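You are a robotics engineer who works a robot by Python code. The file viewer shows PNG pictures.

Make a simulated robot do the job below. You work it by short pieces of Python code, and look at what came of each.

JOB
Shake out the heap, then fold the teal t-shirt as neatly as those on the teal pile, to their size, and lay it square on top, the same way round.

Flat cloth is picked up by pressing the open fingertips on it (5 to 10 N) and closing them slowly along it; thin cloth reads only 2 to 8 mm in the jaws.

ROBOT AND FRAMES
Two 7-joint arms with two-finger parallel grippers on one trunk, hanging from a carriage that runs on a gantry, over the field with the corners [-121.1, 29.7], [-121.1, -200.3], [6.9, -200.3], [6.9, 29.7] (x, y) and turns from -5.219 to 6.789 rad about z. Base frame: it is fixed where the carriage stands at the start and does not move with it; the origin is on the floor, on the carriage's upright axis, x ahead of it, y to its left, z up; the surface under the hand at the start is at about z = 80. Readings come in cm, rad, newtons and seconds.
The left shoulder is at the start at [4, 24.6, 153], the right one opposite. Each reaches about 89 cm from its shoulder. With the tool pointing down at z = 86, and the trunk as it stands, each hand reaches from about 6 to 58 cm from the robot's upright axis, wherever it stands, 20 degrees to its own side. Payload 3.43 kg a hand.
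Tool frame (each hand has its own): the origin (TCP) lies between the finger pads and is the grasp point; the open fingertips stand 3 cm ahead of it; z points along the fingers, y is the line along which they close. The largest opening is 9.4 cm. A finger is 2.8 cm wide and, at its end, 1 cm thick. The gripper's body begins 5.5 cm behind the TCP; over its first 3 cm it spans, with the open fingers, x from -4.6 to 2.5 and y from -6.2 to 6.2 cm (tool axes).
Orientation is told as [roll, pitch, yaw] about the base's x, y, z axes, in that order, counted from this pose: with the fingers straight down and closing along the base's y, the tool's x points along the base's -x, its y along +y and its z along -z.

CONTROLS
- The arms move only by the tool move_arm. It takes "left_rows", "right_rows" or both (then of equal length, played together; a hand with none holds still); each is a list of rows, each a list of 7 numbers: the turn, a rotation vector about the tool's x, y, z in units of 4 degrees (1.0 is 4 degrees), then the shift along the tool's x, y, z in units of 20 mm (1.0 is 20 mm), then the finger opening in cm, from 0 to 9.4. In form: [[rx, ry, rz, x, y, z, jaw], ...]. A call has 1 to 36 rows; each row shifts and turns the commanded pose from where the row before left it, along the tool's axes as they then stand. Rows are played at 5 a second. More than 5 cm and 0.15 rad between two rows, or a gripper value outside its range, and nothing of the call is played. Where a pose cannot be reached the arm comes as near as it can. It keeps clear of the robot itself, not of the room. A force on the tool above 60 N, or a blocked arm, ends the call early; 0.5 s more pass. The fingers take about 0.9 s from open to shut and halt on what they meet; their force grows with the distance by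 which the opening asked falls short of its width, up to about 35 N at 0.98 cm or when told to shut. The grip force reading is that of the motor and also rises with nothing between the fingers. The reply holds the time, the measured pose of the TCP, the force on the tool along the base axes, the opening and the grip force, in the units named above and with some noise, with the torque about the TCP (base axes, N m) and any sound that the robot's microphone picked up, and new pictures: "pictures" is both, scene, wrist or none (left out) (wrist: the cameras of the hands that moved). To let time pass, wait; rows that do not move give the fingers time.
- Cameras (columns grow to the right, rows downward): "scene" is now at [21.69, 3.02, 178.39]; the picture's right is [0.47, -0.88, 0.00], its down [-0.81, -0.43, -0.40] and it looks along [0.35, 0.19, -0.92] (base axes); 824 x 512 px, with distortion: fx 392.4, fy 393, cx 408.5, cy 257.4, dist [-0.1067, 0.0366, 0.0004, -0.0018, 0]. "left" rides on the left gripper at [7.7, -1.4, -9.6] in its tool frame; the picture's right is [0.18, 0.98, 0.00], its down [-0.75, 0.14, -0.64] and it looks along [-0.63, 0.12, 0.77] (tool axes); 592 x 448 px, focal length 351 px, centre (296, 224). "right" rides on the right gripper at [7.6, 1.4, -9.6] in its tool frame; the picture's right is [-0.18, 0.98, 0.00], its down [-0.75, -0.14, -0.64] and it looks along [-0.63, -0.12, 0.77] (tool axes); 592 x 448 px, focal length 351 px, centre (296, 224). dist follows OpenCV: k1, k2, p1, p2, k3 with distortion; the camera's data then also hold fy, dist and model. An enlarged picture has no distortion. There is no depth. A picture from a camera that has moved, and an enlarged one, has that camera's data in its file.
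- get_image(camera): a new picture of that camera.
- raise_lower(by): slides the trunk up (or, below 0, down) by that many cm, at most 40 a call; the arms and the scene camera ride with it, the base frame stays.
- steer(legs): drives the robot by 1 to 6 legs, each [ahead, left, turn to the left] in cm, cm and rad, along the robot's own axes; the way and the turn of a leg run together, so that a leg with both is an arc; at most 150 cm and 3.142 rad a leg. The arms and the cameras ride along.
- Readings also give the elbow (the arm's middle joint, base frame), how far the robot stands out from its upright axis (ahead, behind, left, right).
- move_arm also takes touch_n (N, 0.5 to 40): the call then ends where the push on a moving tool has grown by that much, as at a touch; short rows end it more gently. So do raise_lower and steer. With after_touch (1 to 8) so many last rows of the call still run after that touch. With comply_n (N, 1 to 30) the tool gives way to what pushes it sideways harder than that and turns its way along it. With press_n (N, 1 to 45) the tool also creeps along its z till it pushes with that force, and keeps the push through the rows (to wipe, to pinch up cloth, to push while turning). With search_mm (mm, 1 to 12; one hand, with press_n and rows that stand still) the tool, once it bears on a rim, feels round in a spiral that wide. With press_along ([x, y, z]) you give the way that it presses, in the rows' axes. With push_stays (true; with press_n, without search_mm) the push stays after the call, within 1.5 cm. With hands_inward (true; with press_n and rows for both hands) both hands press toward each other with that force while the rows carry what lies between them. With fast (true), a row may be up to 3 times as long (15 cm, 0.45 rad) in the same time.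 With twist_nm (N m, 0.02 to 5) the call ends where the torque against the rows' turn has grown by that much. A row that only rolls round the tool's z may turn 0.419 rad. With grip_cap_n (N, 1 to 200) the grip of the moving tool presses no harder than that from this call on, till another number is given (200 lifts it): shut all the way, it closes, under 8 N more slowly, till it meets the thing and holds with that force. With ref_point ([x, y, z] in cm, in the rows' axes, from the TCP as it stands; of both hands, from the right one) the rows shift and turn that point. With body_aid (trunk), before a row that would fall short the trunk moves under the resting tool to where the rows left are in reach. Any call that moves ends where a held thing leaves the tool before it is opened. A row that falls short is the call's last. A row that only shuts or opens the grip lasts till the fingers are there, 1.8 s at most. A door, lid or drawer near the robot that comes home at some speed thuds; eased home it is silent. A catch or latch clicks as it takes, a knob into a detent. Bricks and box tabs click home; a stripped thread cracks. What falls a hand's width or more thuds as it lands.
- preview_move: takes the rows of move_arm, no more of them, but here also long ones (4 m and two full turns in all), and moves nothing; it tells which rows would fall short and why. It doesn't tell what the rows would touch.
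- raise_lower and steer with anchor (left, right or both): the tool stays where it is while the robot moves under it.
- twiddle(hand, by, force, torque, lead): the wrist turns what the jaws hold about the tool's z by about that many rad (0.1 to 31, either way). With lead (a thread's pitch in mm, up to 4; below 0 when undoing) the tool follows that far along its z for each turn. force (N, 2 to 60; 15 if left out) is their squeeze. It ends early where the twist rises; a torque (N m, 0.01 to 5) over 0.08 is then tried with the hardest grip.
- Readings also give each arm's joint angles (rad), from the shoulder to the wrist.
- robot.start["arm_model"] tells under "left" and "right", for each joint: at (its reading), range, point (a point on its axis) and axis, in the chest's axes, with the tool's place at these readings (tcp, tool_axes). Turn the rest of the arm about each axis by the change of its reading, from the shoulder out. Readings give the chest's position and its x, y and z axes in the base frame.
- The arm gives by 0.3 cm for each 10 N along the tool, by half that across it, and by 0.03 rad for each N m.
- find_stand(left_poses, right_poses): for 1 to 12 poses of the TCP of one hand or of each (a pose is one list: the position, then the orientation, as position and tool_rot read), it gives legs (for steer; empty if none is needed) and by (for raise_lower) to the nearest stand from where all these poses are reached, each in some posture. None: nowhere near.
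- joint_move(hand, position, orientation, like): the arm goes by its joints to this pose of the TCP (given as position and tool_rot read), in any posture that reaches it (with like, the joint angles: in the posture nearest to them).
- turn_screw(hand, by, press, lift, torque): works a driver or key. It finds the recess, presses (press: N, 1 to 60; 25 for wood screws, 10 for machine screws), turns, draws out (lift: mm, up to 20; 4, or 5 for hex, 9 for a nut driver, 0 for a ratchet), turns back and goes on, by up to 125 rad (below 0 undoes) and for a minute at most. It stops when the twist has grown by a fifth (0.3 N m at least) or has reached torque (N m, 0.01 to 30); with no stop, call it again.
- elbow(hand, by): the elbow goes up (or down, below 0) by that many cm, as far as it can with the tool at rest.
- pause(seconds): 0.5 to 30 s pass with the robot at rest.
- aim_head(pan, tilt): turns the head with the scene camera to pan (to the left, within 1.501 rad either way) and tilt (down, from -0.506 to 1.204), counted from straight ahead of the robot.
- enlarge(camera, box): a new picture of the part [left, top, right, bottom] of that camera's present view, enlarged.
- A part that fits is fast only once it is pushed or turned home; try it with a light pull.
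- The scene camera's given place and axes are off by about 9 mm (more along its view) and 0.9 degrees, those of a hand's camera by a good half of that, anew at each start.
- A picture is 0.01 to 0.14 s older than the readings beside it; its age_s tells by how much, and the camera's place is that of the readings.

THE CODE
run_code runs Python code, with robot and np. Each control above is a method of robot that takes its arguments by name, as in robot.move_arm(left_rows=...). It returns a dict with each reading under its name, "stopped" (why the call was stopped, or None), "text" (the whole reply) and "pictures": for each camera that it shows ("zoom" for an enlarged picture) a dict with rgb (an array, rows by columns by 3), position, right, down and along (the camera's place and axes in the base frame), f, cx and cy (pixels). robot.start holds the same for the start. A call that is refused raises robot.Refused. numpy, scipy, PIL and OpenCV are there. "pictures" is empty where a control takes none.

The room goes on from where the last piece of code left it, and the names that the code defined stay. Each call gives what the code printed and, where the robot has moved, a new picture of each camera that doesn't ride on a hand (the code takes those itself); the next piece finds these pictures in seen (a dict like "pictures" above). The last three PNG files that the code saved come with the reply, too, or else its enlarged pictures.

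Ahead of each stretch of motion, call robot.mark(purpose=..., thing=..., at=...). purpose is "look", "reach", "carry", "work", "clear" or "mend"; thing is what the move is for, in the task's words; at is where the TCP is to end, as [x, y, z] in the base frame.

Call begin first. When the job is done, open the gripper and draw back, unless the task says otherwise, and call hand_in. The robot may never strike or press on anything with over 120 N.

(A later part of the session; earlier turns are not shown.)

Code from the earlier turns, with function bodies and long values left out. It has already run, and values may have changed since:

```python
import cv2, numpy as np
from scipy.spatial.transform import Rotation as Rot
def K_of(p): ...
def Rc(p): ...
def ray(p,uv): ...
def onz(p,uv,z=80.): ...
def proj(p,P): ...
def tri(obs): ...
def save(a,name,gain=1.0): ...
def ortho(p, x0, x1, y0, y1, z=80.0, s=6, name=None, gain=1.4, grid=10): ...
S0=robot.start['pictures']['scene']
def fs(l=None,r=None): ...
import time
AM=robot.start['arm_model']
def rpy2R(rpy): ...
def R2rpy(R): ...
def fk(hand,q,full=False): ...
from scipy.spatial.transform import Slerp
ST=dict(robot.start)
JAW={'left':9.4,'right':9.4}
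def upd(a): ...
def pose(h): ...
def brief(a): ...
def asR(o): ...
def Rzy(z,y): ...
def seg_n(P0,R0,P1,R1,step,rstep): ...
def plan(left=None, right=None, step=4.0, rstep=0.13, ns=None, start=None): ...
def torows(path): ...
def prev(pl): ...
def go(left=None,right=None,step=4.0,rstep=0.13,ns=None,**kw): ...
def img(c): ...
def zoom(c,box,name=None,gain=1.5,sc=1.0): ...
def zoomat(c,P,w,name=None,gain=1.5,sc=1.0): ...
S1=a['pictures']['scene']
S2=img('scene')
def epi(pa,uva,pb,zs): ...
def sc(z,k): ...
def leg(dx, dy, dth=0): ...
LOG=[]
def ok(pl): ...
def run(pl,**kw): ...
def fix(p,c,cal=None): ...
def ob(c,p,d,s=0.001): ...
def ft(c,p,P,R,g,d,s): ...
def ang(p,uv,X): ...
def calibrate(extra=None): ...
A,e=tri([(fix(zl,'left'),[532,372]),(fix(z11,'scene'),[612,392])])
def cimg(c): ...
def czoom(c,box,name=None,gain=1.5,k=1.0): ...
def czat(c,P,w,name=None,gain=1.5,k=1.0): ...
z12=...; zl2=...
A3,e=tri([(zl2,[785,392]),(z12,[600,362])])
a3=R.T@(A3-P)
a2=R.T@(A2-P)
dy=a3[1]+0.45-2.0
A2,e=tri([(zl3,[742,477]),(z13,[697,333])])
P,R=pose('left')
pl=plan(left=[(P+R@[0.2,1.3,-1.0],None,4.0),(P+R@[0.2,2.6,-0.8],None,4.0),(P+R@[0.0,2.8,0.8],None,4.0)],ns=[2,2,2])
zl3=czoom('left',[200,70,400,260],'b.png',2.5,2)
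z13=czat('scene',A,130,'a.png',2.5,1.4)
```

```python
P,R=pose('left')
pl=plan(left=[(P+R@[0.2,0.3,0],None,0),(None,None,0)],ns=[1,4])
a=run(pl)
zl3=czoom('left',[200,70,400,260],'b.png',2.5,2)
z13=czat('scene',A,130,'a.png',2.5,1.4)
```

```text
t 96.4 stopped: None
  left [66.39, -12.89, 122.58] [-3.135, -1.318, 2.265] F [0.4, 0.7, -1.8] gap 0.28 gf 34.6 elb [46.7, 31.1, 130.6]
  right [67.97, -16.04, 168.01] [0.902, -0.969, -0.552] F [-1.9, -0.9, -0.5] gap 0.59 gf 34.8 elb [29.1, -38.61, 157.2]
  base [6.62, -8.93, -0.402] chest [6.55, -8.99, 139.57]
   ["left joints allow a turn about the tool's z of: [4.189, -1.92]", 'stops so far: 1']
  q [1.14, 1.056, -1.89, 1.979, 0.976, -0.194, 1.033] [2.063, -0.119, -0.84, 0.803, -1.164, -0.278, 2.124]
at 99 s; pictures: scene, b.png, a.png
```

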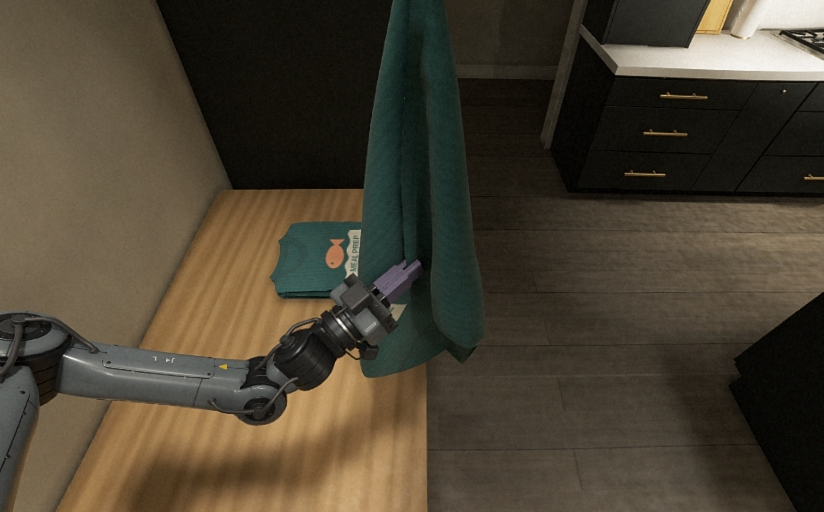

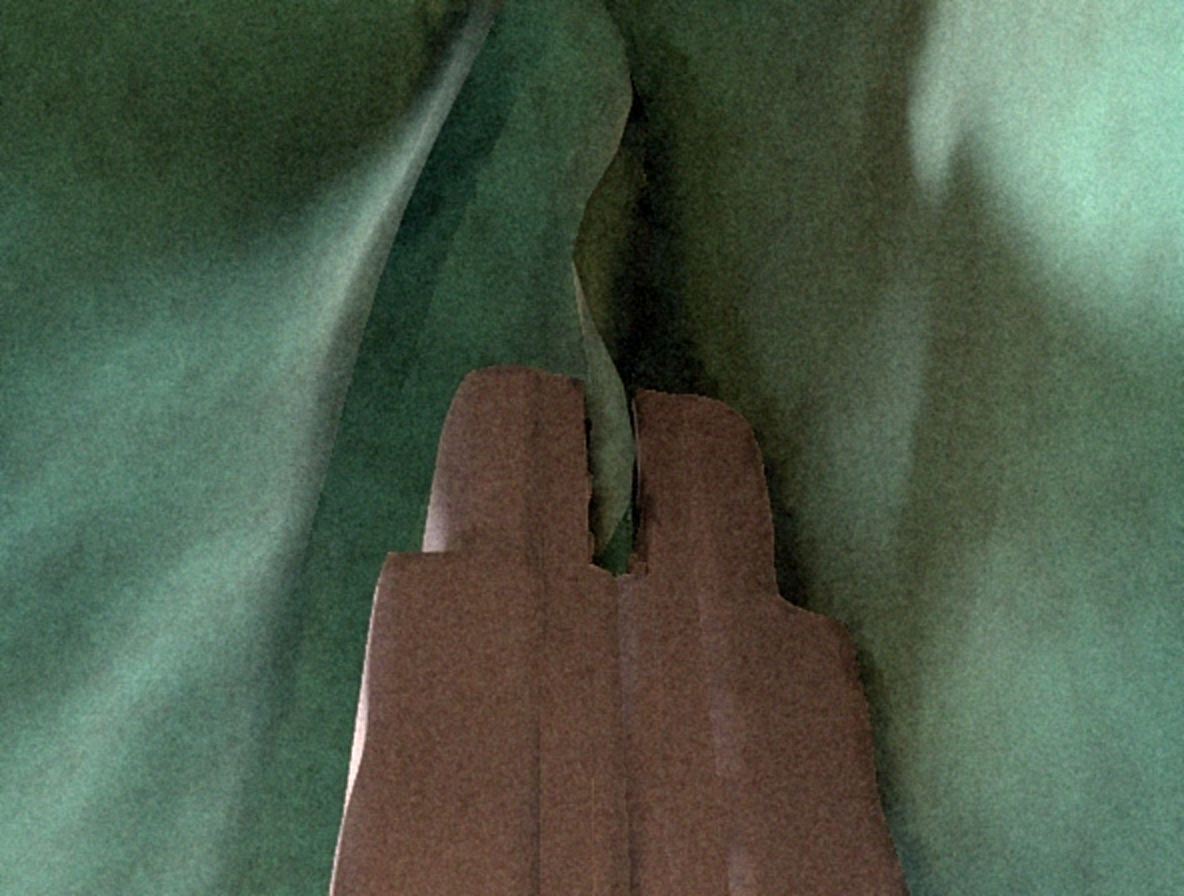

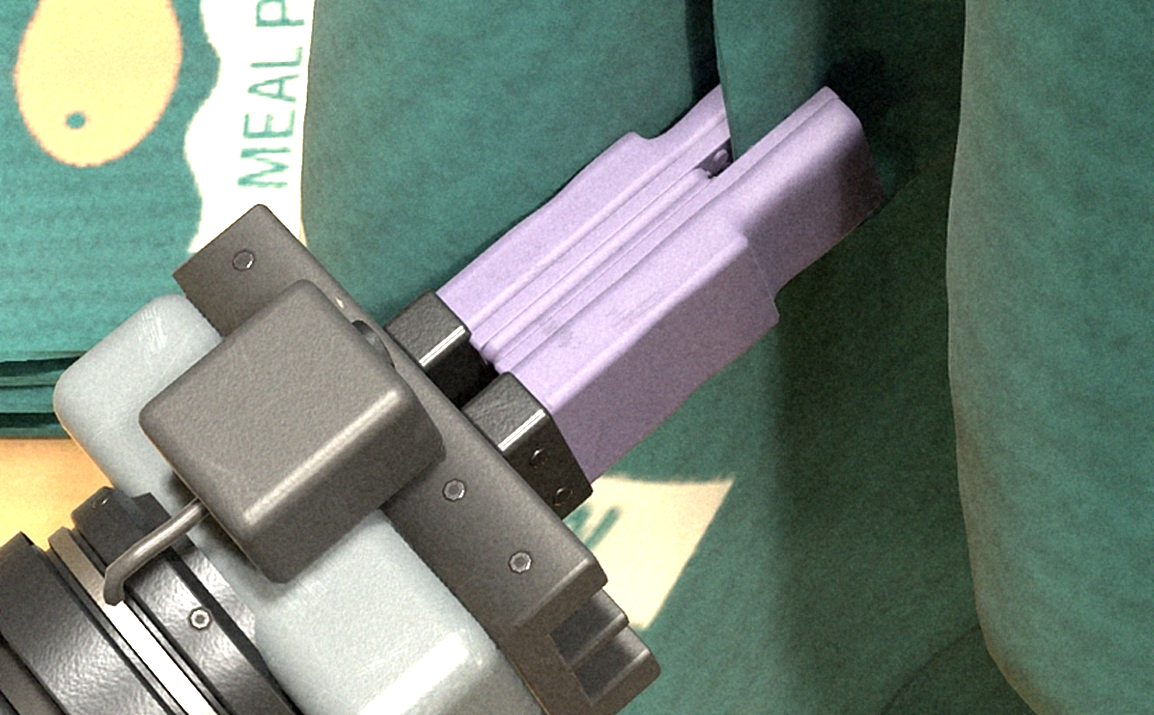

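```python
LIM=np.array(AM['left']['range'])
_A={h:(np.array(AM[h]['axis'])/np.linalg.norm(AM[h]['axis'],axis=1,keepdims=True),np.array(AM[h]['point']),np.array(AM[h]['at']),np.array(AM[h]['tcp']),np.array(AM[h]['tool_axes']).T) for h in('left','right')}
def rod(a,t):
    K=np.array([[0,-a[2],a[1]],[a[2],0,-a[0]],[-a[1],a[0],0]]); return np.eye(3)+np.sin(t)*K+(1-np.cos(t))*K@K
def fkf(h,q):
    ax,pt,at,tcp,ta=_A[h]; R=np.eye(3); t=np.zeros(3); pts=np.zeros((7,3)); axs=np.zeros((7,3))
    for i in range(7):
        pts[i]=R@pt[i]+t; axs[i]=R@ax[i]; Ri=rod(ax[i],q[i]-at[i]); t=R@(pt[i]-Ri@pt[i])+t; R=R@Ri
    return R@tcp+t,R@ta,pts,axs
def Rz(t): return np.array([[np.cos(t),-np.sin(t),0],[np.sin(t),np.cos(t),0],[0,0,1.]])
def stand(S=None):
    S=S or ST; c=S['chest position']; return (c[0],c[1],c[2],S['robot x, y, heading'][2])
def rotv(M):
    return Rot.from_matrix(M).as_rotvec()
def ik(h,q,P,R,st,W=np.ones(7),it=12,q0=None,k0=0):
    Rb=Rz(st[3]); Pl=Rb.T@(P-np.array(st[:3])); Rl=Rb.T@R; q=np.array(q,float)
    for n in range(it):
        p,r,pts,axs=fkf(h,q); e=np.r_[(Pl-p)/100,0.3*rotv(Rl@r.T)]
        if n and np.abs(e).max()<2e-5: break
        J=np.r_[np.cross(axs,(p-pts)/100).T,0.3*axs.T]; w=np.array(W,float)
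        for _ in range(4):
            Jw=J*w; Ji=(Jw.T)@np.linalg.inv(J@Jw.T+1e-5*np.eye(6)); dq=Ji@e
            if q0 is not None and n==0: dq+=(np.eye(7)-Ji@J)@(k0*(q0-q)*(w>0))
            bad=((q+dq>LIM[:,1])&(dq>0)&(q>LIM[:,1]-1e-3))|((q+dq<LIM[:,0])&(dq<0)&(q<LIM[:,0]+1e-3))
            bad&=w>0
            if not bad.any(): break
            w[bad]=0
        m=np.abs(dq).max()
        if m>0.3: dq*=0.3/m
        q=np.clip(q+dq,LIM[:,0],LIM[:,1])
    p,r,pts,axs=fkf(h,q)
    return q,np.linalg.norm(Pl-p),np.linalg.norm(rotv(Rl@r.T)),pts@Rb.T+np.array(st[:3])
for b,pl_,a_ in LOG:
    for h,path in pl_.items():
        if len(path)<8: continue
        q=np.array(b[h+'_joint angles'])
        for P_,R_,_ in path[1:]: q,ep,er,pts=ik(h,q,P_,R_,stand(b))
        print(h,len(path),'from',np.array(b[h+'_joint angles']),'\n   sim',q,pts[3],'\n   real',np.array(a_[h+'_joint angles']),a_[h+'_elbow'])
```

```text
left 18 from [ 1.61  1.78 -1.15  2.27 -0.57  0.48  1.74] 
   sim [ 1.56  2.13 -1.36  2.29 -0.38  0.61  1.55] [ 17.76  46.05 140.44] 
   real [ 1.56  2.13 -1.36  2.29 -0.39  0.61  1.54] [17.8, 46.0, 140.3]
right 18 from [ 1.82 -0.1  -0.27  1.04 -1.46 -0.47  3.01] 
   sim [ 2.08 -0.17 -0.59  0.92 -1.38 -0.5   2.23] [ 28.88 -37.24 158.11] 
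   real [ 2.15 -0.1  -0.78  0.95 -1.31 -0.32  2.32] [27.4, -38.5, 159.7]
left 8 from [ 1.56  2.13 -1.36  2.29 -0.39  0.61  1.54] 
   sim [ 1.23  1.66 -0.76  2.3  -1.39  0.32  1.68] [ 33.05  43.37 141.96] 
   real [ 1.22  1.68 -0.75  2.31 -1.37  0.32  1.69] [32.7, 43.5, 142.2]
left 11 from [ 1.22  1.68 -0.75  2.31 -1.37  0.32  1.69] 
   sim [ 0.95  1.39 -2.07  2.15  1.07  0.19  0.97] [ 38.46  39.87 133.15] 
   real [ 0.98  1.39 -2.11  2.15  1.07  0.19  0.98] [38.7, 39.7, 133.2]
right 11 from [ 2.15 -0.1  -0.78  0.95 -1.31 -0.32  2.32] 
   sim [ 2.07 -0.11 -0.85  0.8  -1.16 -0.27  2.13] [ 29.11 -38.56 157.27] 
   real [ 2.06 -0.12 -0.84  0.8  -1.16 -0.28  2.12] [29.1, -38.6, 157.1]
at 99 s; pictures: none, as the robot has not moved
```

```python
def sim(pl,st=None,q0=None,verbose=True,S=None):
    S=S or ST; st=st or stand(S); out={}
    for h,path in pl.items():
        q=np.array(q0[h] if q0 else S[h+'_joint angles'],float); E=[];Q=[];PTS=[]
        for P_,R_,_ in path[1:]:
            q,ep,er,pts=ik(h,q,P_,R_,st); E.append((ep,er));Q.append(q);PTS.append(pts)
        E=np.array(E);Q=np.array(Q);PTS=np.array(PTS); out[h]=q
        mg=np.minimum(Q-LIM[:,0],LIM[:,1]-Q).min(0)
        if verbose: print(f' {h} n={len(Q)} err {E[:,0].max():.2f}/{E[:,1].max():.2f} q',q,'margin',mg,'\n     elbow',PTS[-1,3],f'maxy {PTS[:,3:6,1].max():.1f} minz {PTS[:,3:6,2].min():.1f} minx {PTS[:,3,0].min():.1f}')
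    return out
def W(f,l,z,st=None):
    st=st or stand(); return np.array([st[0],st[1],0])+Rz(st[3])@[f,l,z]
def WR(z,y,st=None):
    st=st or stand(); return Rz(st[3])@Rzy(z,y)
for h in('left','right'):
    P,R=pose(h); print(h,Rz(-stand()[3])@(P-[*stand()[:2],0]),'\n',(Rz(-stand()[3])@R).T)
RLs=WR([0.6,-0.3,-0.74],[0.78,0,0.62]); RRs=WR([0.65,0.35,-0.67],[0.5,0.45,0.72])
RLm=WR([0.8,-0.55,-0.2],[0.55,0.65,0.45])
pl=plan(left=[(W(53,24,138),RLm,0),(W(55,30,158),RLs,0)],right=[(W(57,4,163),None,0),(W(55,-12,158),RRs,0)])
sim(pl); ok(pl)
```

```text
left [ 56.6   19.82 122.58] 
 [[ 0.22 -0.11 -0.97]
 [ 0.45  0.89 -0.  ]
 [ 0.86 -0.44  0.25]]
right [ 59.28  17.54 168.01] 
 [[-0.56  0.08 -0.82]
 [-0.55  0.71  0.44]
 [ 0.62  0.7  -0.35]]
 left n=16 err 0.00/0.00 q [ 2.5   0.85 -1.71  1.43 -1.46  0.41  0.61] margin [0.47 1.1  0.67 0.24 0.   1.6  1.76] 
     elbow [ 43.    27.73 159.01] maxy 40.3 minz 119.6 minx 38.8
 right n=16 err 7.58/0.24 q [ 2.38  0.36 -1.63  0.91 -1.47  0.49  3.  ] margin [0.59 0.36 0.94 0.87 0.   1.51 0.  ] 
     elbow [ 17.99 -50.53 163.14] maxy -25.6 minz 149.7 minx 18.0
preview 16 rows: right hand would fall short: row 12, 13, 14, 15, 16 (row 12: joint 5, 7 at its end (1 is at the shoulder); short by 1.7 cm and 0.122 rad; another posture of the arm reaches the last pose; with body_aid the robot looks for a place from which the rows are in reach)
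at 99 s; pictures: scene
```

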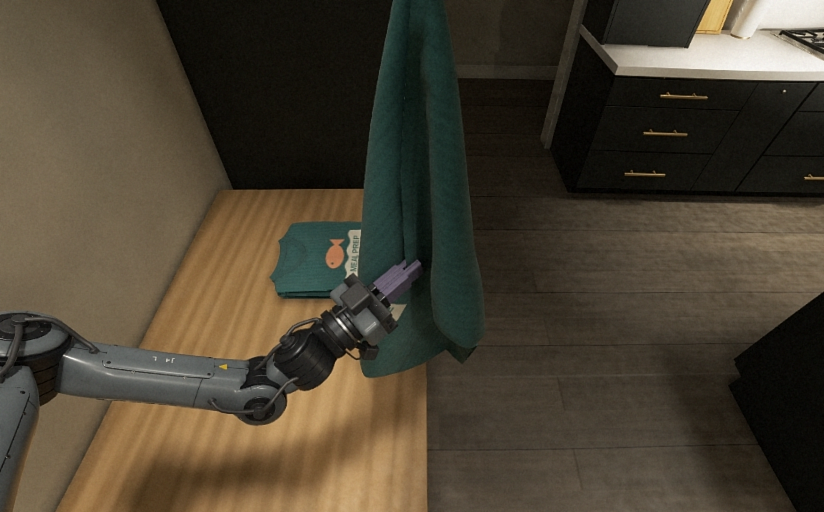

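```python
S1c=fix(S1,'scene'); Sn=cimg('scene'); S2c=fix(S2,'scene'); S0c=fix(S0,'scene')
print('floor pts',onz(S1c,[[728,293],[758,428],[740,272],[823,428],[823,232]],0))
print('corner',tri([(S1c,[740,272]),(Sn,[735,360])]),tri([(S1c,[728,293]),(Sn,[730,385])]))
print('table',onz(S1c,[[263,77],[469,85],[460,511],[142,480]]),onz(S0c,[[185,391],[176,404],[255,455]]))
save(S1['rgb'],'a.png',3.5)
```

```text
floor pts [[  99.36 -162.71    0.  ]
 [  35.4  -161.26    0.  ]
 [ 111.66 -172.59    0.  ]
 [  37.53 -190.93    0.  ]
 [ 140.02 -228.63    0.  ]]
corner (array([ 100.72, -150.85,   23.42]), [0.01, 0.01]) (array([  93.73, -150.73,   14.05]), [0.22, 0.22])
table [[139.38  57.83  80.  ]
 [139.94 -17.33  80.  ]
 [ 10.26 -17.7   80.  ]
 [  9.32  57.04  80.  ]] [[ 1.28 57.45 80.  ]
 [-2.35 57.48 80.  ]
 [-1.94 32.97 80.  ]]
at 99 s; pictures: a.png
```

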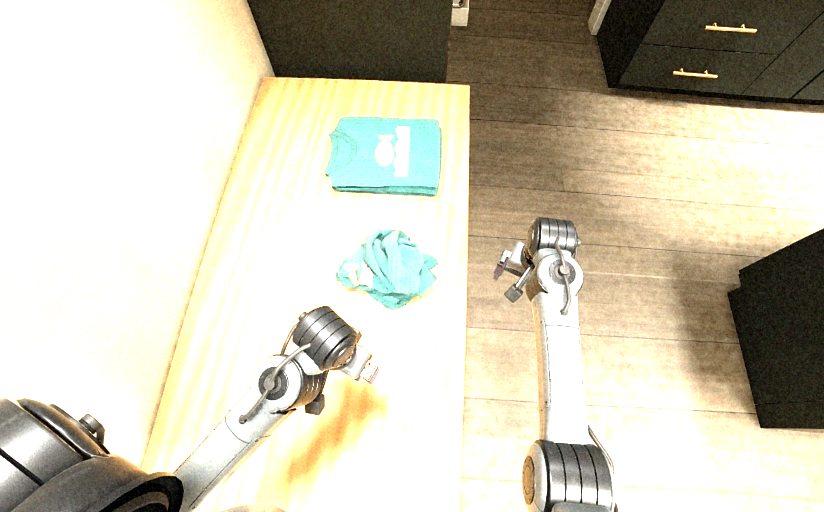

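```python
def ride(st0,st1,P,R):
    M=Rz(st1[3]-st0[3]); return np.array(st1[:3])+M@(P-np.array(st0[:3])),M@R
def state(): return dict(st=stand(),q={h:np.array(ST[h+'_joint angles']) for h in('left','right')},p={h:list(pose(h))+[JAW[h]] for h in('left','right')})
def s_drive(s,st1):
    return dict(st=tuple(st1),q=dict(s['q']),p={h:list(ride(s['st'],st1,*s['p'][h][:2]))+[s['p'][h][2]] for h in s['p']})
def s_move(s,left=None,right=None,verbose=True,**kw):
    pl=plan(left,right,start=s['p'],**kw); q=sim(pl,s['st'],s['q'],verbose); n=dict(st=s['st'],q={**s['q'],**q},p=dict(s['p']))
    for h in pl: n['p'][h]=list(pl[h][-1])
    return n
for hd in (1.0,1.2):
  print('== heading',hd)
  s=s_drive(state(),(6.6,-90,139.5,hd)); print([s['p'][h][0] for h in s['p']])
  RLs=Rzy([0.35,0.55,-0.76],[0,0.81,0.58]); RRs=Rzy([0.0,0.65,-0.76],[0,0.76,0.65])
  s=s_move(s,left=[([23,-45,128],RLs,0)],right=[([66,-45,128],RRs,0)])
  RLd=Rzy([0.25,0.2,-0.95],[0,1,0.2]); RRd=Rzy([0.15,0.3,-0.94],[0,1,0.3])
  s=s_move(s,left=[([23,-45,98],RLd,0)],right=[([67,-45,98],RRd,0)])
  s=s_drive(s,(6.6,0,129.5,hd))
  s=s_move(s,left=[([23,51,84],Rzy([0.25,0.1,-0.96],[0,1,0]),0)],right=[([67,51,84],Rzy([0.3,0.25,-0.92],[0,1,0]),0)])
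```

```text
== heading 1.0
[array([ 20.5 , -31.67, 122.51]), array([ 23.87, -30.64, 167.94])]
 left n=15 err 0.00/0.00 q [ 2.1   0.49 -1.76  2.26 -1.47 -0.3   2.22] margin [0.87 0.9  0.66 0.14 0.   1.23 0.78] 
     elbow [ -8.44 -43.11 154.72] maxy -40.9 minz 117.4 minx -29.6
 right n=15 err 0.00/0.00 q [ 1.29  0.62 -0.67  1.21 -1.43 -0.38  2.87] margin [0.99 0.37 1.75 0.93 0.   1.54 0.11] 
     elbow [ 60.01 -86.04 133.83] maxy -48.7 minz 133.8 minx 42.8
 left n=8 err 0.00/0.00 q [ 1.51  0.51 -2.02  1.86 -0.93 -0.45  1.8 ] margin [0.94 0.9  0.55 0.26 0.05 1.52 0.79] 
     elbow [ -7.25 -39.81 136.15] maxy -39.6 minz 116.0 minx -8.0
 right n=8 err 0.00/0.00 q [ 1.11  0.38 -1.    0.69 -1.05 -0.54  2.53] margin [1.72 0.78 1.57 0.65 0.06 1.46 0.15] 
     elbow [ 54.07 -80.32 126.53] maxy -50.7 minz 115.9 minx 54.1
 left n=2 err 0.00/0.00 q [ 1.44  0.54 -2.03  1.6  -0.79 -0.23  1.59] margin [1.49 0.94 0.54 0.78 0.62 1.66 1.32] 
     elbow [ -8.26  50.07 124.18] maxy 50.2 minz 102.3 minx -8.3
 right n=2 err 0.15/0.00 q [ 1.04 -0.02 -0.23  0.24 -0.01 -0.91  1.13] margin [1.79 0.38 1.5  0.21 0.57 1.1  0.66] 
     elbow [ 44.86  16.7  114.94] maxy 46.1 minz 101.6 minx 44.9
== heading 1.2
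[array([  8.63, -30.07, 122.51]), array([ 11.73, -28.39, 167.94])]
 left n=18 err 0.00/0.00 q [ 2.04  0.31 -1.7   2.09 -1.37 -0.32  2.05] margin [0.93 0.71 0.66 0.2  0.09 1.24 0.95] 
     elbow [-11.02 -46.83 154.02] maxy -43.1 minz 116.9 minx -36.1
 right n=18 err 0.81/0.03 q [ 1.12  0.94 -0.52  1.46 -1.47 -0.32  3.  ] margin [0.99 0.38 1.75 0.81 0.   1.53 0.  ] 
     elbow [ 62.96 -85.81 132.57] maxy -45.4 minz 132.6 minx 39.0
 left n=8 err 0.00/0.00 q [ 1.49  0.27 -1.98  1.68 -0.92 -0.37  1.69] margin [1.   0.68 0.58 0.44 0.13 1.58 0.97] 
     elbow [ -8.86 -44.11 135.52] maxy -43.8 minz 116.0 minx -10.6
 right n=8 err 0.00/0.00 q [ 0.91  0.72 -0.84  1.05 -1.13 -0.58  2.71] margin [1.9  1.12 1.73 1.01 0.02 1.43 0.  ] 
     elbow [ 58.37 -81.55 124.6 ] maxy -50.7 minz 115.9 minx 58.4
 left n=2 err 0.00/0.00 q [ 1.42  0.26 -2.    1.38 -0.82 -0.14  1.49] margin [1.51 0.67 0.57 0.97 0.6  1.74 1.42] 
     elbow [ -8.66  45.49 123.17] maxy 49.4 minz 102.3 minx -9.1
 right n=2 err 0.00/0.00 q [ 1.04  0.47 -1.    0.64 -0.88 -0.65  2.46] margin [1.93 0.87 1.56 0.61 0.44 1.35 0.4 ] 
     elbow [ 53.09  16.18 114.92] maxy 46.3 minz 101.5 minx 53.1
at 99 s; pictures: none, as the robot has not moved
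```

```python
def legs_to(pts):
    x,y,th=ST['robot x, y, heading']; L=[]
    for X,Y,T in pts:
        d=T-th; m=th+d/2; k=1.0 if abs(d)<1e-6 else (d/2)/np.sin(d/2); c,s=np.cos(m),np.sin(m)
        L.append([float(k*(c*(X-x)+s*(Y-y))),float(k*(-s*(X-x)+c*(Y-y))),float(d)]); x,y,th=X,Y,T
    return L
robot.mark(purpose='carry',thing='teal t-shirt (to free air for shaking out)',at=[11,-32,122])
a=brief(robot.steer(legs=legs_to([(6.3,-48,0.0),(6.3,-92,1.15)])))
```

```text
t 104.0 stopped: None
  left [11.64, -32.14, 122.59] [-3.138, -1.319, -2.456] F [-0.9, 1.1, -2.2] gap 0.28 gf 35.2 elb [-32.7, -51.0, 130.6]
  right [14.83, -30.66, 168.02] [0.902, -0.969, 1.0] F [1.3, 0.6, -2.0] gap 0.59 gf 35.3 elb [36.6, -69.9, 157.2]
  base [6.67, -92.09, 1.151] chest [6.59, -91.93, 139.57]
   ['stops so far: 1', 'cut short: leg 2']
at 104 s; pictures: scene
```

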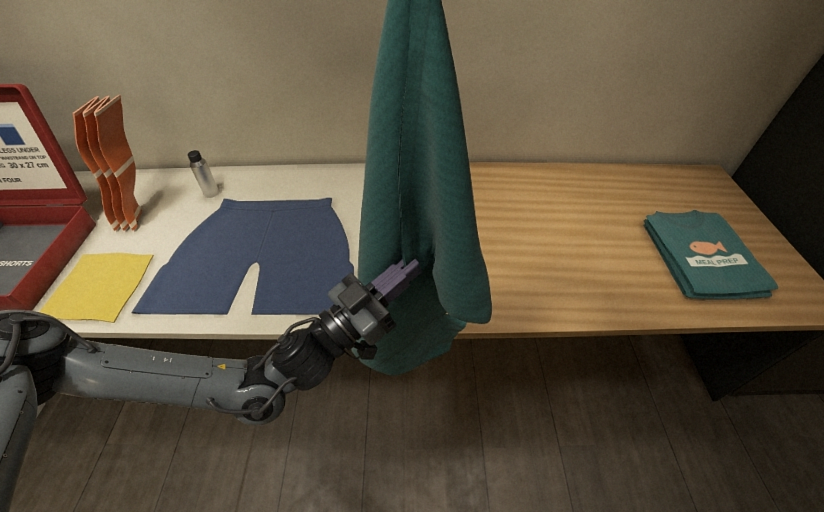

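```python
S14=cimg('scene')
print('bottle',onz(S14,[[211,195]]),'board',onz(S14,[[125,230]]),'shorts',onz(S14,[[332,198],[355,270],[133,312]]))
ZP2=czat('scene',[105,8,83],200)
RLs=Rzy([0.6,0.62,-0.5],[0.1,0.55,0.8]); RRs=Rzy([0.0,0.85,-0.5],[-0.4,0.45,0.78])
pl=plan(left=[([17,-42,124],Slerp([0,1],Rot.from_matrix([pose('left')[1],RLs]))(0.5).as_matrix(),0),([24,-44,128],RLs,0)],right=[([42,-38,154],Slerp([0,1],Rot.from_matrix([pose('right')[1],RRs]))(0.5).as_matrix(),0),([66,-44,128],RRs,0)],step=4.2)
sim(pl); print([round(np.linalg.norm(a_[0]-b_[0])) for a_,b_ in zip(pl['left'],pl['right'])]); ok(pl)
```

```text
bottle [[-59.53  39.53  80.  ]] board [[-84.35  22.02  80.  ]] shorts [[-14.55  36.64  80.  ]
 [ -3.55   3.88  80.  ]
 [-65.54 -11.07  80.  ]]
 left n=17 err 0.00/0.00 q [ 1.88  0.56 -1.72  2.24 -1.12 -0.8   1.55] margin [1.09 0.96 0.64 0.15 0.35 1.1  1.45] 
     elbow [-16.46 -45.44 148.31] maxy -44.9 minz 116.4 minx -33.8
 right n=17 err 0.00/0.00 q [ 0.91  0.94 -0.47  1.57 -1.01 -0.27  2.44] margin [0.99 0.39 1.75 0.83 0.09 1.59 0.43] 
     elbow [ 62.35 -92.21 128.68] maxy -48.0 minz 128.7 minx 40.4
[46, 44, 43, 41, 40, 40, 39, 39, 39, 38, 37, 37, 37, 37, 38, 39, 40, 42]
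preview 17 rows: every row is in reach
at 109 s; pictures: scene, 170_zoom.png
```

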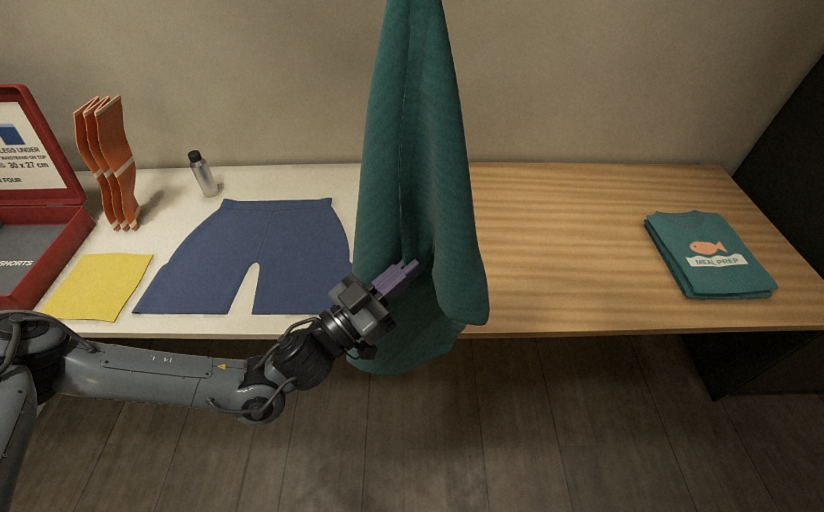

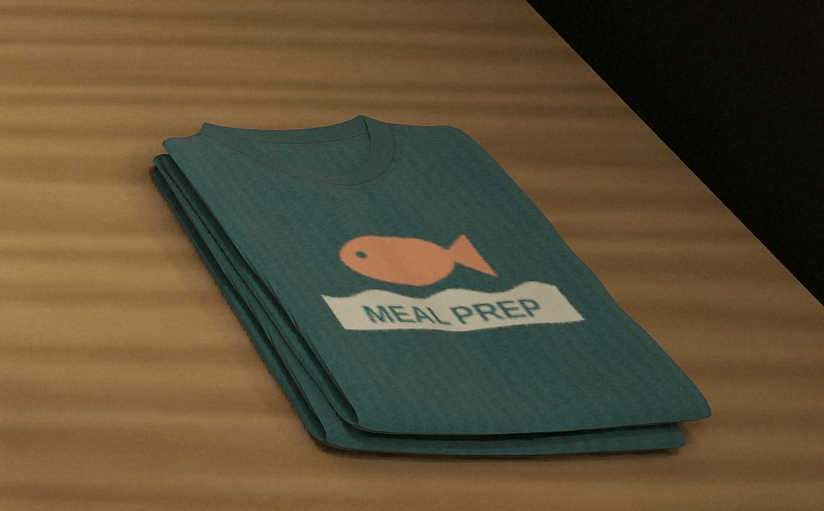

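```python
robot.mark(purpose='work',thing='teal t-shirt (spread by its hem corners)',at=[66,-44,128])
a=run(pl); time.sleep(1.5)
S15=cimg('scene')
save(cv2.resize(img('left')['rgb'],None,fx=1.3,fy=1.3),'a.png',1.6); save(cv2.resize(img('right')['rgb'],None,fx=1.3,fy=1.3),'b.png',1.6)
z15=czat('scene',[45,-42,110],460,'c.png',2.0,1.4)
```

```text
t 113.2 stopped: None
  left [23.94, -44.01, 128.02] [1.023, -0.277, -0.599] F [-0.5, 0.4, -3.7] gap 0.28 gf 35.3 elb [-16.4, -45.4, 148.4]
  right [66.05, -44.04, 127.97] [1.0, -0.358, 0.225] F [1.1, 0.9, -0.7] gap 0.59 gf 34.8 elb [63.3, -93.5, 131.2]
  base [6.68, -92.12, 1.151] chest [6.58, -91.98, 139.58]
   ["left joints allow a turn about the tool's z of: [4.887, -1.571]", "right joints allow a turn about the tool's z of: [0.873, -5.76]", 'stops so far: 1']
  q [1.881, 0.562, -1.724, 2.241, -1.122, -0.798, 1.559] [1.009, 1.009, -0.668, 1.576, -0.913, -0.199, 2.506]
at 118 s; pictures: scene, a.png, b.png, c.png
```

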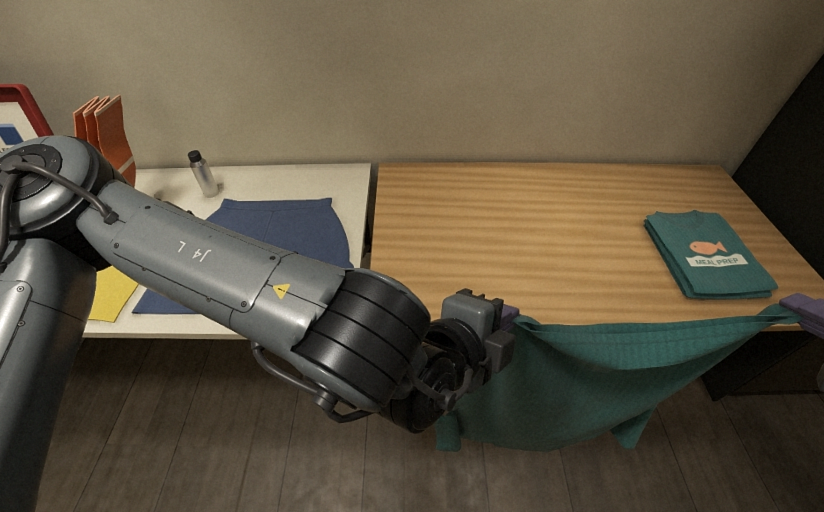

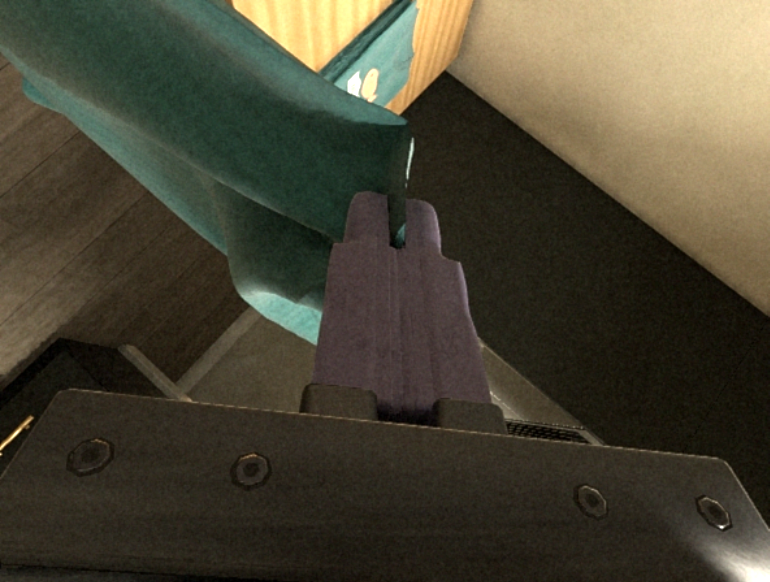

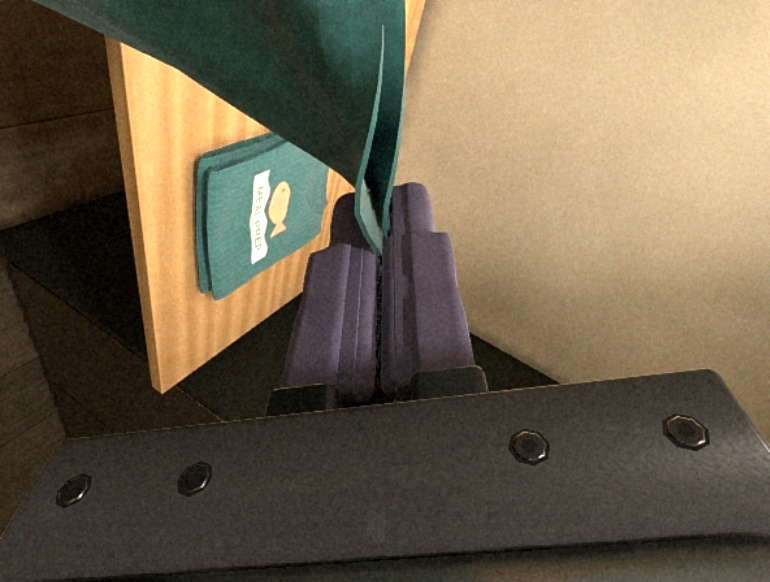

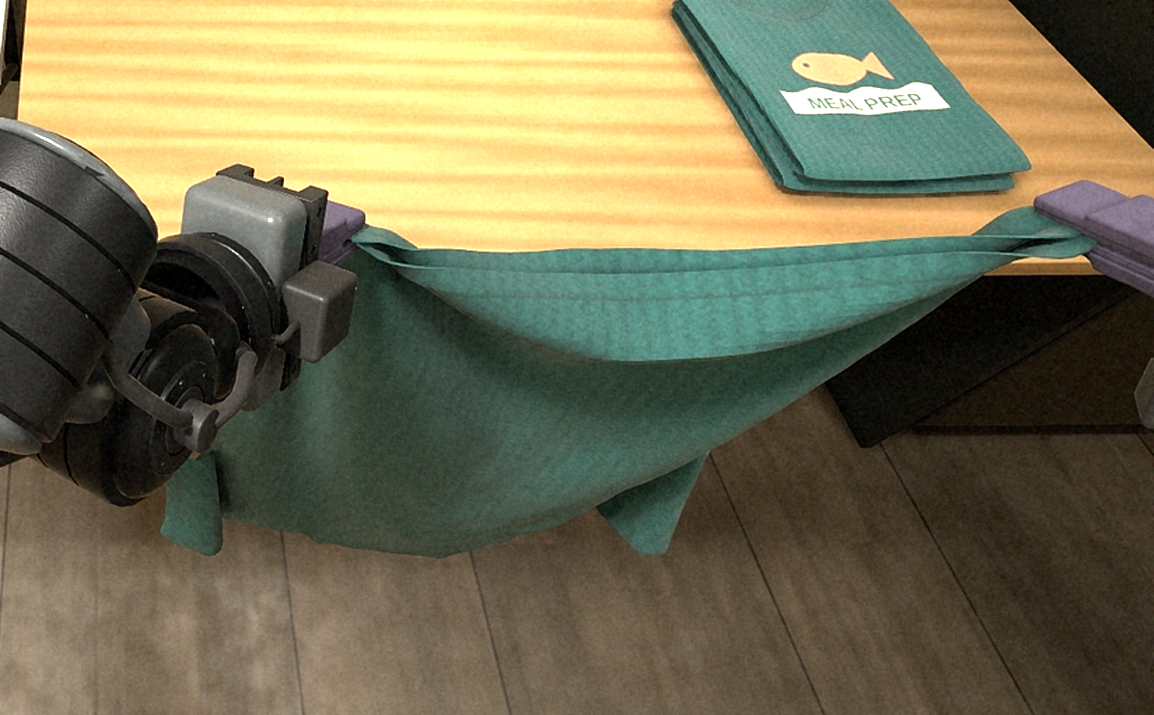

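```python
RL_=pose('left')[1]; RR_=pose('right')[1]
pl=plan(left=[([22.2,-44,126],None,0)],right=[([68.2,-44,126],None,0)],ns=[4])
a=run(pl)
z15=czat('scene',[45,-42,110],500,'b.png',2.0,1.4)
```

```text
t 119.8 stopped: None
  left [22.22, -44.06, 125.94] [1.023, -0.279, -0.6] F [0.7, -0.5, -2.1] gap 0.28 gf 35.6 elb [-18.2, -45.2, 146.8]
  right [68.16, -44.05, 126.0] [1.0, -0.358, 0.225] F [0.1, -0.3, -2.1] gap 0.59 gf 35.5 elb [63.2, -93.7, 130.7]
  base [6.68, -92.12, 1.151] chest [6.59, -91.98, 139.58]
   ["left joints allow a turn about the tool's z of: [4.887, -1.571]", "right joints allow a turn about the tool's z of: [1.047, -5.76]", 'stops so far: 1']
  q [1.838, 0.623, -1.754, 2.288, -1.066, -0.857, 1.501] [0.981, 1.009, -0.672, 1.508, -0.874, -0.155, 2.438]
at 121 s; pictures: scene, b.png
```

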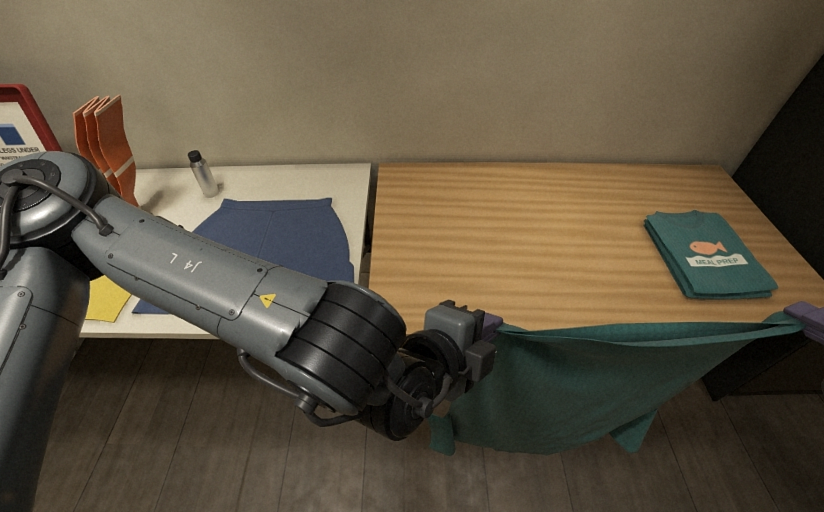

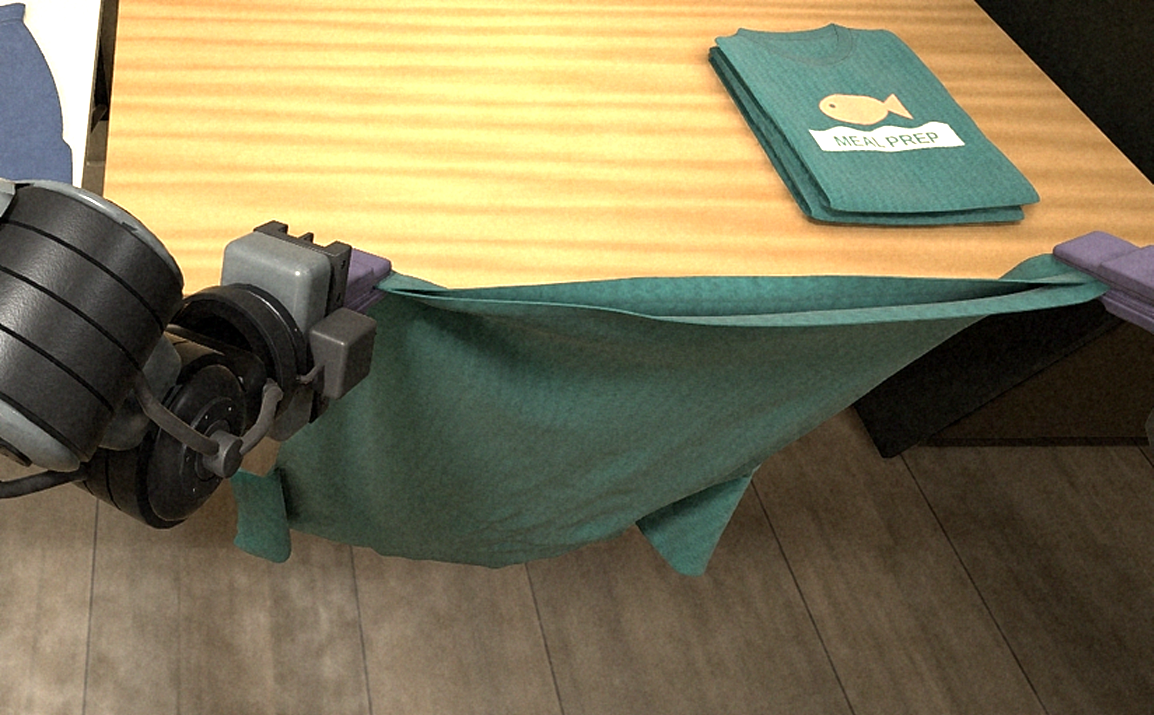

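```python
seq=[(-3,-12),(-3,-12),(3,1),(3,1),(-3,-12),(-3,-12),(3,1),(3,1),(-3,-12),(-3,-12),(0,-6),(0,-6)]
pl=plan(left=[([22.5,-44+dy,126+dz],None,0) for dy,dz in seq],right=[([68,-44+dy,126+dz],None,0) for dy,dz in seq],ns=[1]*len(seq))
sim(pl)
if ok(pl):
    robot.mark(purpose='work',thing='teal t-shirt (shake out)',at=[68,-44,120])
    a=run(pl,fast=True); time.sleep(2)
    z16=czat('scene',[45,-42,100],480,'b.png',2.2,1.4)
```

```text
left n=12 err 0.00/0.00 q [ 1.49  0.68 -1.62  2.24 -0.9  -1.04  1.14] margin [1.17 0.94 0.48 0.27 0.41 0.84 1.68] 
     elbow [-20.03 -44.85 137.18] maxy -44.4 minz 123.5 minx -20.4
 right n=12 err 0.00/0.00 q [ 0.84  0.99 -0.65  1.5  -0.76 -0.15  2.36] margin [1.81 1.32 1.88 0.96 0.55 1.82 0.6 ] 
     elbow [ 62.45 -94.42 127.99] maxy -57.4 minz 123.6 minx 62.2
preview 12 rows: every row is in reach
t 125.3 stopped: None
  left [22.5, -43.95, 120.09] [1.025, -0.278, -0.6] F [2.1, 1.3, -1.7] gap 0.28 gf 35.1 elb [-18.7, -44.6, 142.0]
  right [68.0, -43.94, 120.09] [0.997, -0.356, 0.222] F [0.5, 1.0, -2.8] gap 0.59 gf 34.7 elb [61.0, -93.2, 125.0]
  base [6.68, -92.12, 1.151] chest [6.62, -91.97, 139.58]
   ["left joints allow a turn about the tool's z of: [4.712, -5.061]", "right joints allow a turn about the tool's z of: [5.411, -5.76]", 'stops so far: 1']
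  q [1.681, 0.646, -1.822, 2.25, -0.834, -1.004, 1.26] [0.742, 0.887, -0.424, 1.477, -0.878, -0.243, 2.255]
at 128 s; pictures: scene, b.png
```

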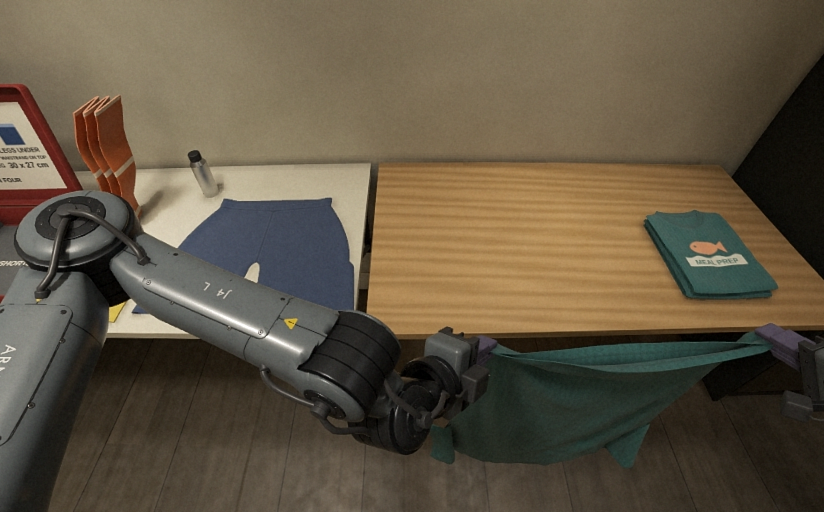

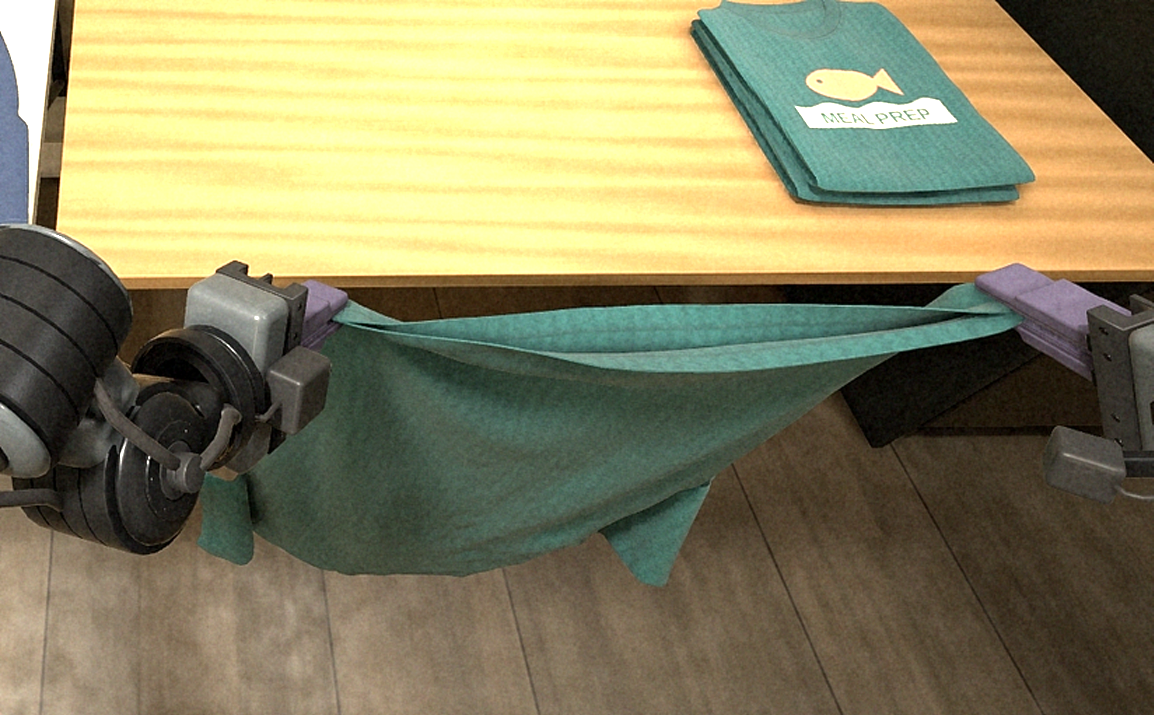

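```python
s=state(); st=s['st']
s=s_drive(s,(st[0],st[1],st[2]-12,st[3]))
RLd=Rzy([0.35,0.15,-0.92],[0,1,0.16]); RRd=Rzy([0.0,0.25,-0.97],[-0.2,1,0.25])
s=s_move(s,left=[([22.0,-46,88],RLd,0)],right=[([68.6,-46,88],RRd,0)])
s=s_drive(s,(st[0],2,st[2]-12,st[3]))
s=s_move(s,left=[([22,48.5,84],None,0)],right=[([68.6,48.5,84],None,0)])
```

```text
left n=7 err 0.00/0.00 q [ 1.38  0.51 -1.8   1.79 -0.92 -0.41  1.54] margin [1.33 0.91 0.76 0.31 0.52 1.07 1.46] 
     elbow [-14.44 -44.91 121.  ] maxy -44.4 minz 105.6 minx -17.8
 right n=7 err 0.00/0.00 q [ 1.12  0.51 -0.79  0.55 -1.24 -0.51  2.25] margin [1.84 0.91 1.78 0.51 0.23 1.5  0.65] 
     elbow [ 55.65 -78.12 116.28] maxy -50.7 minz 106.4 minx 55.7
 left n=2 err 0.00/0.00 q [ 1.32  0.49 -1.84  1.7  -0.83 -0.42  1.46] margin [1.62 0.89 0.73 0.76 0.59 1.59 1.5 ] 
     elbow [-14.03  48.58 118.92] maxy 48.8 minz 101.6 minx -14.3
 right n=2 err 0.00/0.00 q [ 1.14  0.41 -0.82  0.31 -1.11 -0.45  2.09] margin [1.82 0.81 1.75 0.27 0.29 1.52 0.82] 
     elbow [ 53.37  18.38 116.31] maxy 43.8 minz 102.4 minx 53.4
at 128 s; pictures: none, as the robot has not moved
```

```python
robot.mark(purpose='carry',thing='teal t-shirt (lay it flat, front down)',at=[68.6,48,84])
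brief(robot.raise_lower(by=-13))
pl=plan(left=[([22.0,-45,88],RLd,0)],right=[([68.6,-45,88],RRd,0)],step=3.5)
sim(pl)
if ok(pl):
    a=run(pl)
    a=brief(robot.elbow(hand='left',by=-13)); print(a['left_joint angles'])
    x,y,th=ST['robot x, y, heading']
    a=brief(robot.steer(legs=legs_to([(x-0.1,y+72,th)])))
```

```text
t 131.0 stopped: None
  left [22.49, -43.99, 107.06] [1.023, -0.279, -0.602] F [-0.1, -0.4, -2.0] gap 0.28 gf 35.4 elb [-18.8, -44.6, 129.0]
  right [68.01, -43.98, 107.1] [0.997, -0.356, 0.222] F [0.4, 0.2, -0.9] gap 0.59 gf 34.7 elb [61.0, -93.3, 112.1]
  base [6.68, -92.12, 1.151] chest [6.61, -91.97, 126.61]
   ['stops so far: 1']
 left n=7 err 0.00/0.00 q [ 1.4   0.51 -1.79  1.78 -0.93 -0.38  1.54] margin [1.33 0.92 0.76 0.31 0.52 1.08 1.46] 
     elbow [-14.62 -44.78 120.7 ] maxy -44.4 minz 105.6 minx -18.0
 right n=7 err 0.00/0.00 q [ 1.17  0.47 -0.81  0.47 -1.23 -0.5   2.22] margin [1.79 0.87 1.76 0.43 0.22 1.51 0.65] 
     elbow [ 55.   -76.75 116.51] maxy -49.7 minz 106.4 minx 55.0
preview 7 rows: every row is in reach
t 133.7 stopped: None
  left [21.95, -45.05, 87.93] [0.178, -0.351, -0.063] F [1.5, -0.3, 0.3] gap 0.28 gf 35.0 elb [-14.5, -44.7, 120.8]
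  right [68.58, -44.94, 87.97] [0.251, -0.049, 0.189] F [-0.1, -0.3, -0.6] gap 0.59 gf 34.9 elb [54.9, -76.8, 116.4]
  base [6.68, -92.12, 1.151] chest [6.59, -91.96, 126.58]
   ["left joints allow a turn about the tool's z of: [4.887, -1.571]", "right joints allow a turn about the tool's z of: [4.712, -6.283]", 'stops so far: 1']
  q [1.405, 0.517, -1.799, 1.787, -0.932, -0.387, 1.543] [1.171, 0.463, -0.787, 0.459, -1.229, -0.517, 2.204]
t 135.7 stopped: None
  left [21.94, -44.96, 87.96] [0.169, -0.353, -0.059] F [2.1, 0.2, -0.7] gap 0.28 gf 35.2 elb [-15.7, -50.1, 107.6]
  right [68.61, -44.97, 87.95] [0.251, -0.049, 0.189] F [0.4, -0.9, -1.4] gap 0.59 gf 34.3 elb [54.9, -76.8, 116.5]
  base [6.68, -92.12, 1.151] chest [6.59, -91.97, 126.63]
   ['stops so far: 1']
[0.871, 0.473, -1.065, 1.714, -1.339, -0.688, 1.265]
t 140.3 stopped: None
  left [21.21, 27.96, 87.99] [0.169, -0.353, -0.044] F [1.7, 0.2, -0.6] gap 0.28 gf 35.3 elb [-16.4, 22.3, 107.6]
  right [67.86, 28.69, 87.96] [0.251, -0.049, 0.204] F [1.9, 0.7, -1.8] gap 0.59 gf 35.0 elb [54.6, -3.3, 116.5]
  base [6.83, -18.83, 1.16] chest [6.57, -19.25, 126.63]
   ['stops so far: 1']
at 141 s; pictures: scene
```

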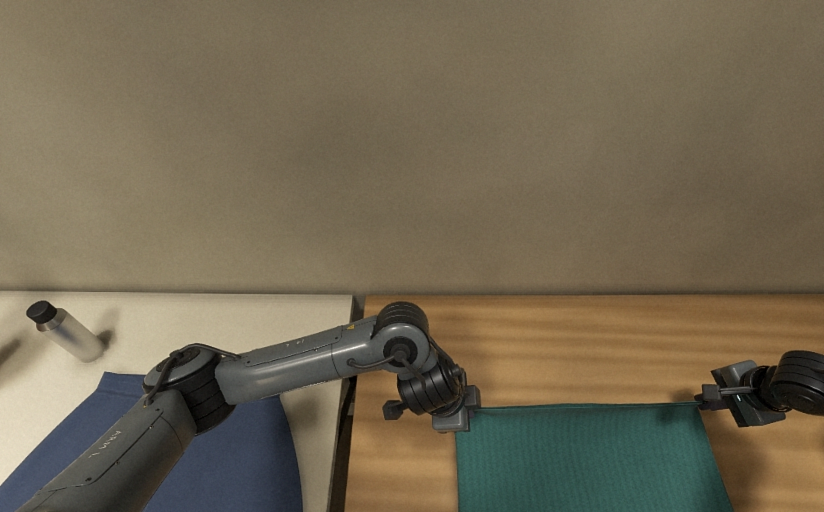

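```python
robot.mark(purpose='look',thing='teal t-shirt',at=ST['right_position'])
a=brief(robot.aim_head(pan=-1.1,tilt=1.2))
S17=cimg('scene'); print(S17['position'])
ortho(S17,-5,125,-35,60,s=8,name='a.png',gain=1.5)
```

```text
t 143.1 stopped: None
  left [21.21, 27.97, 87.98] [0.169, -0.353, -0.044] F [1.7, 0.2, -0.6] gap 0.28 gf 34.7 elb [-16.4, 22.4, 107.6]
  right [67.85, 28.7, 87.96] [0.251, -0.049, 0.204] F [1.9, 0.9, -1.9] gap 0.59 gf 35.1 elb [54.6, -3.3, 116.5]
  base [6.83, -18.81, 1.16] chest [6.57, -19.24, 126.63]
   ['stops so far: 1']
[ 18.81  -3.56 153.82]
at 143 s; pictures: scene, a.png
```

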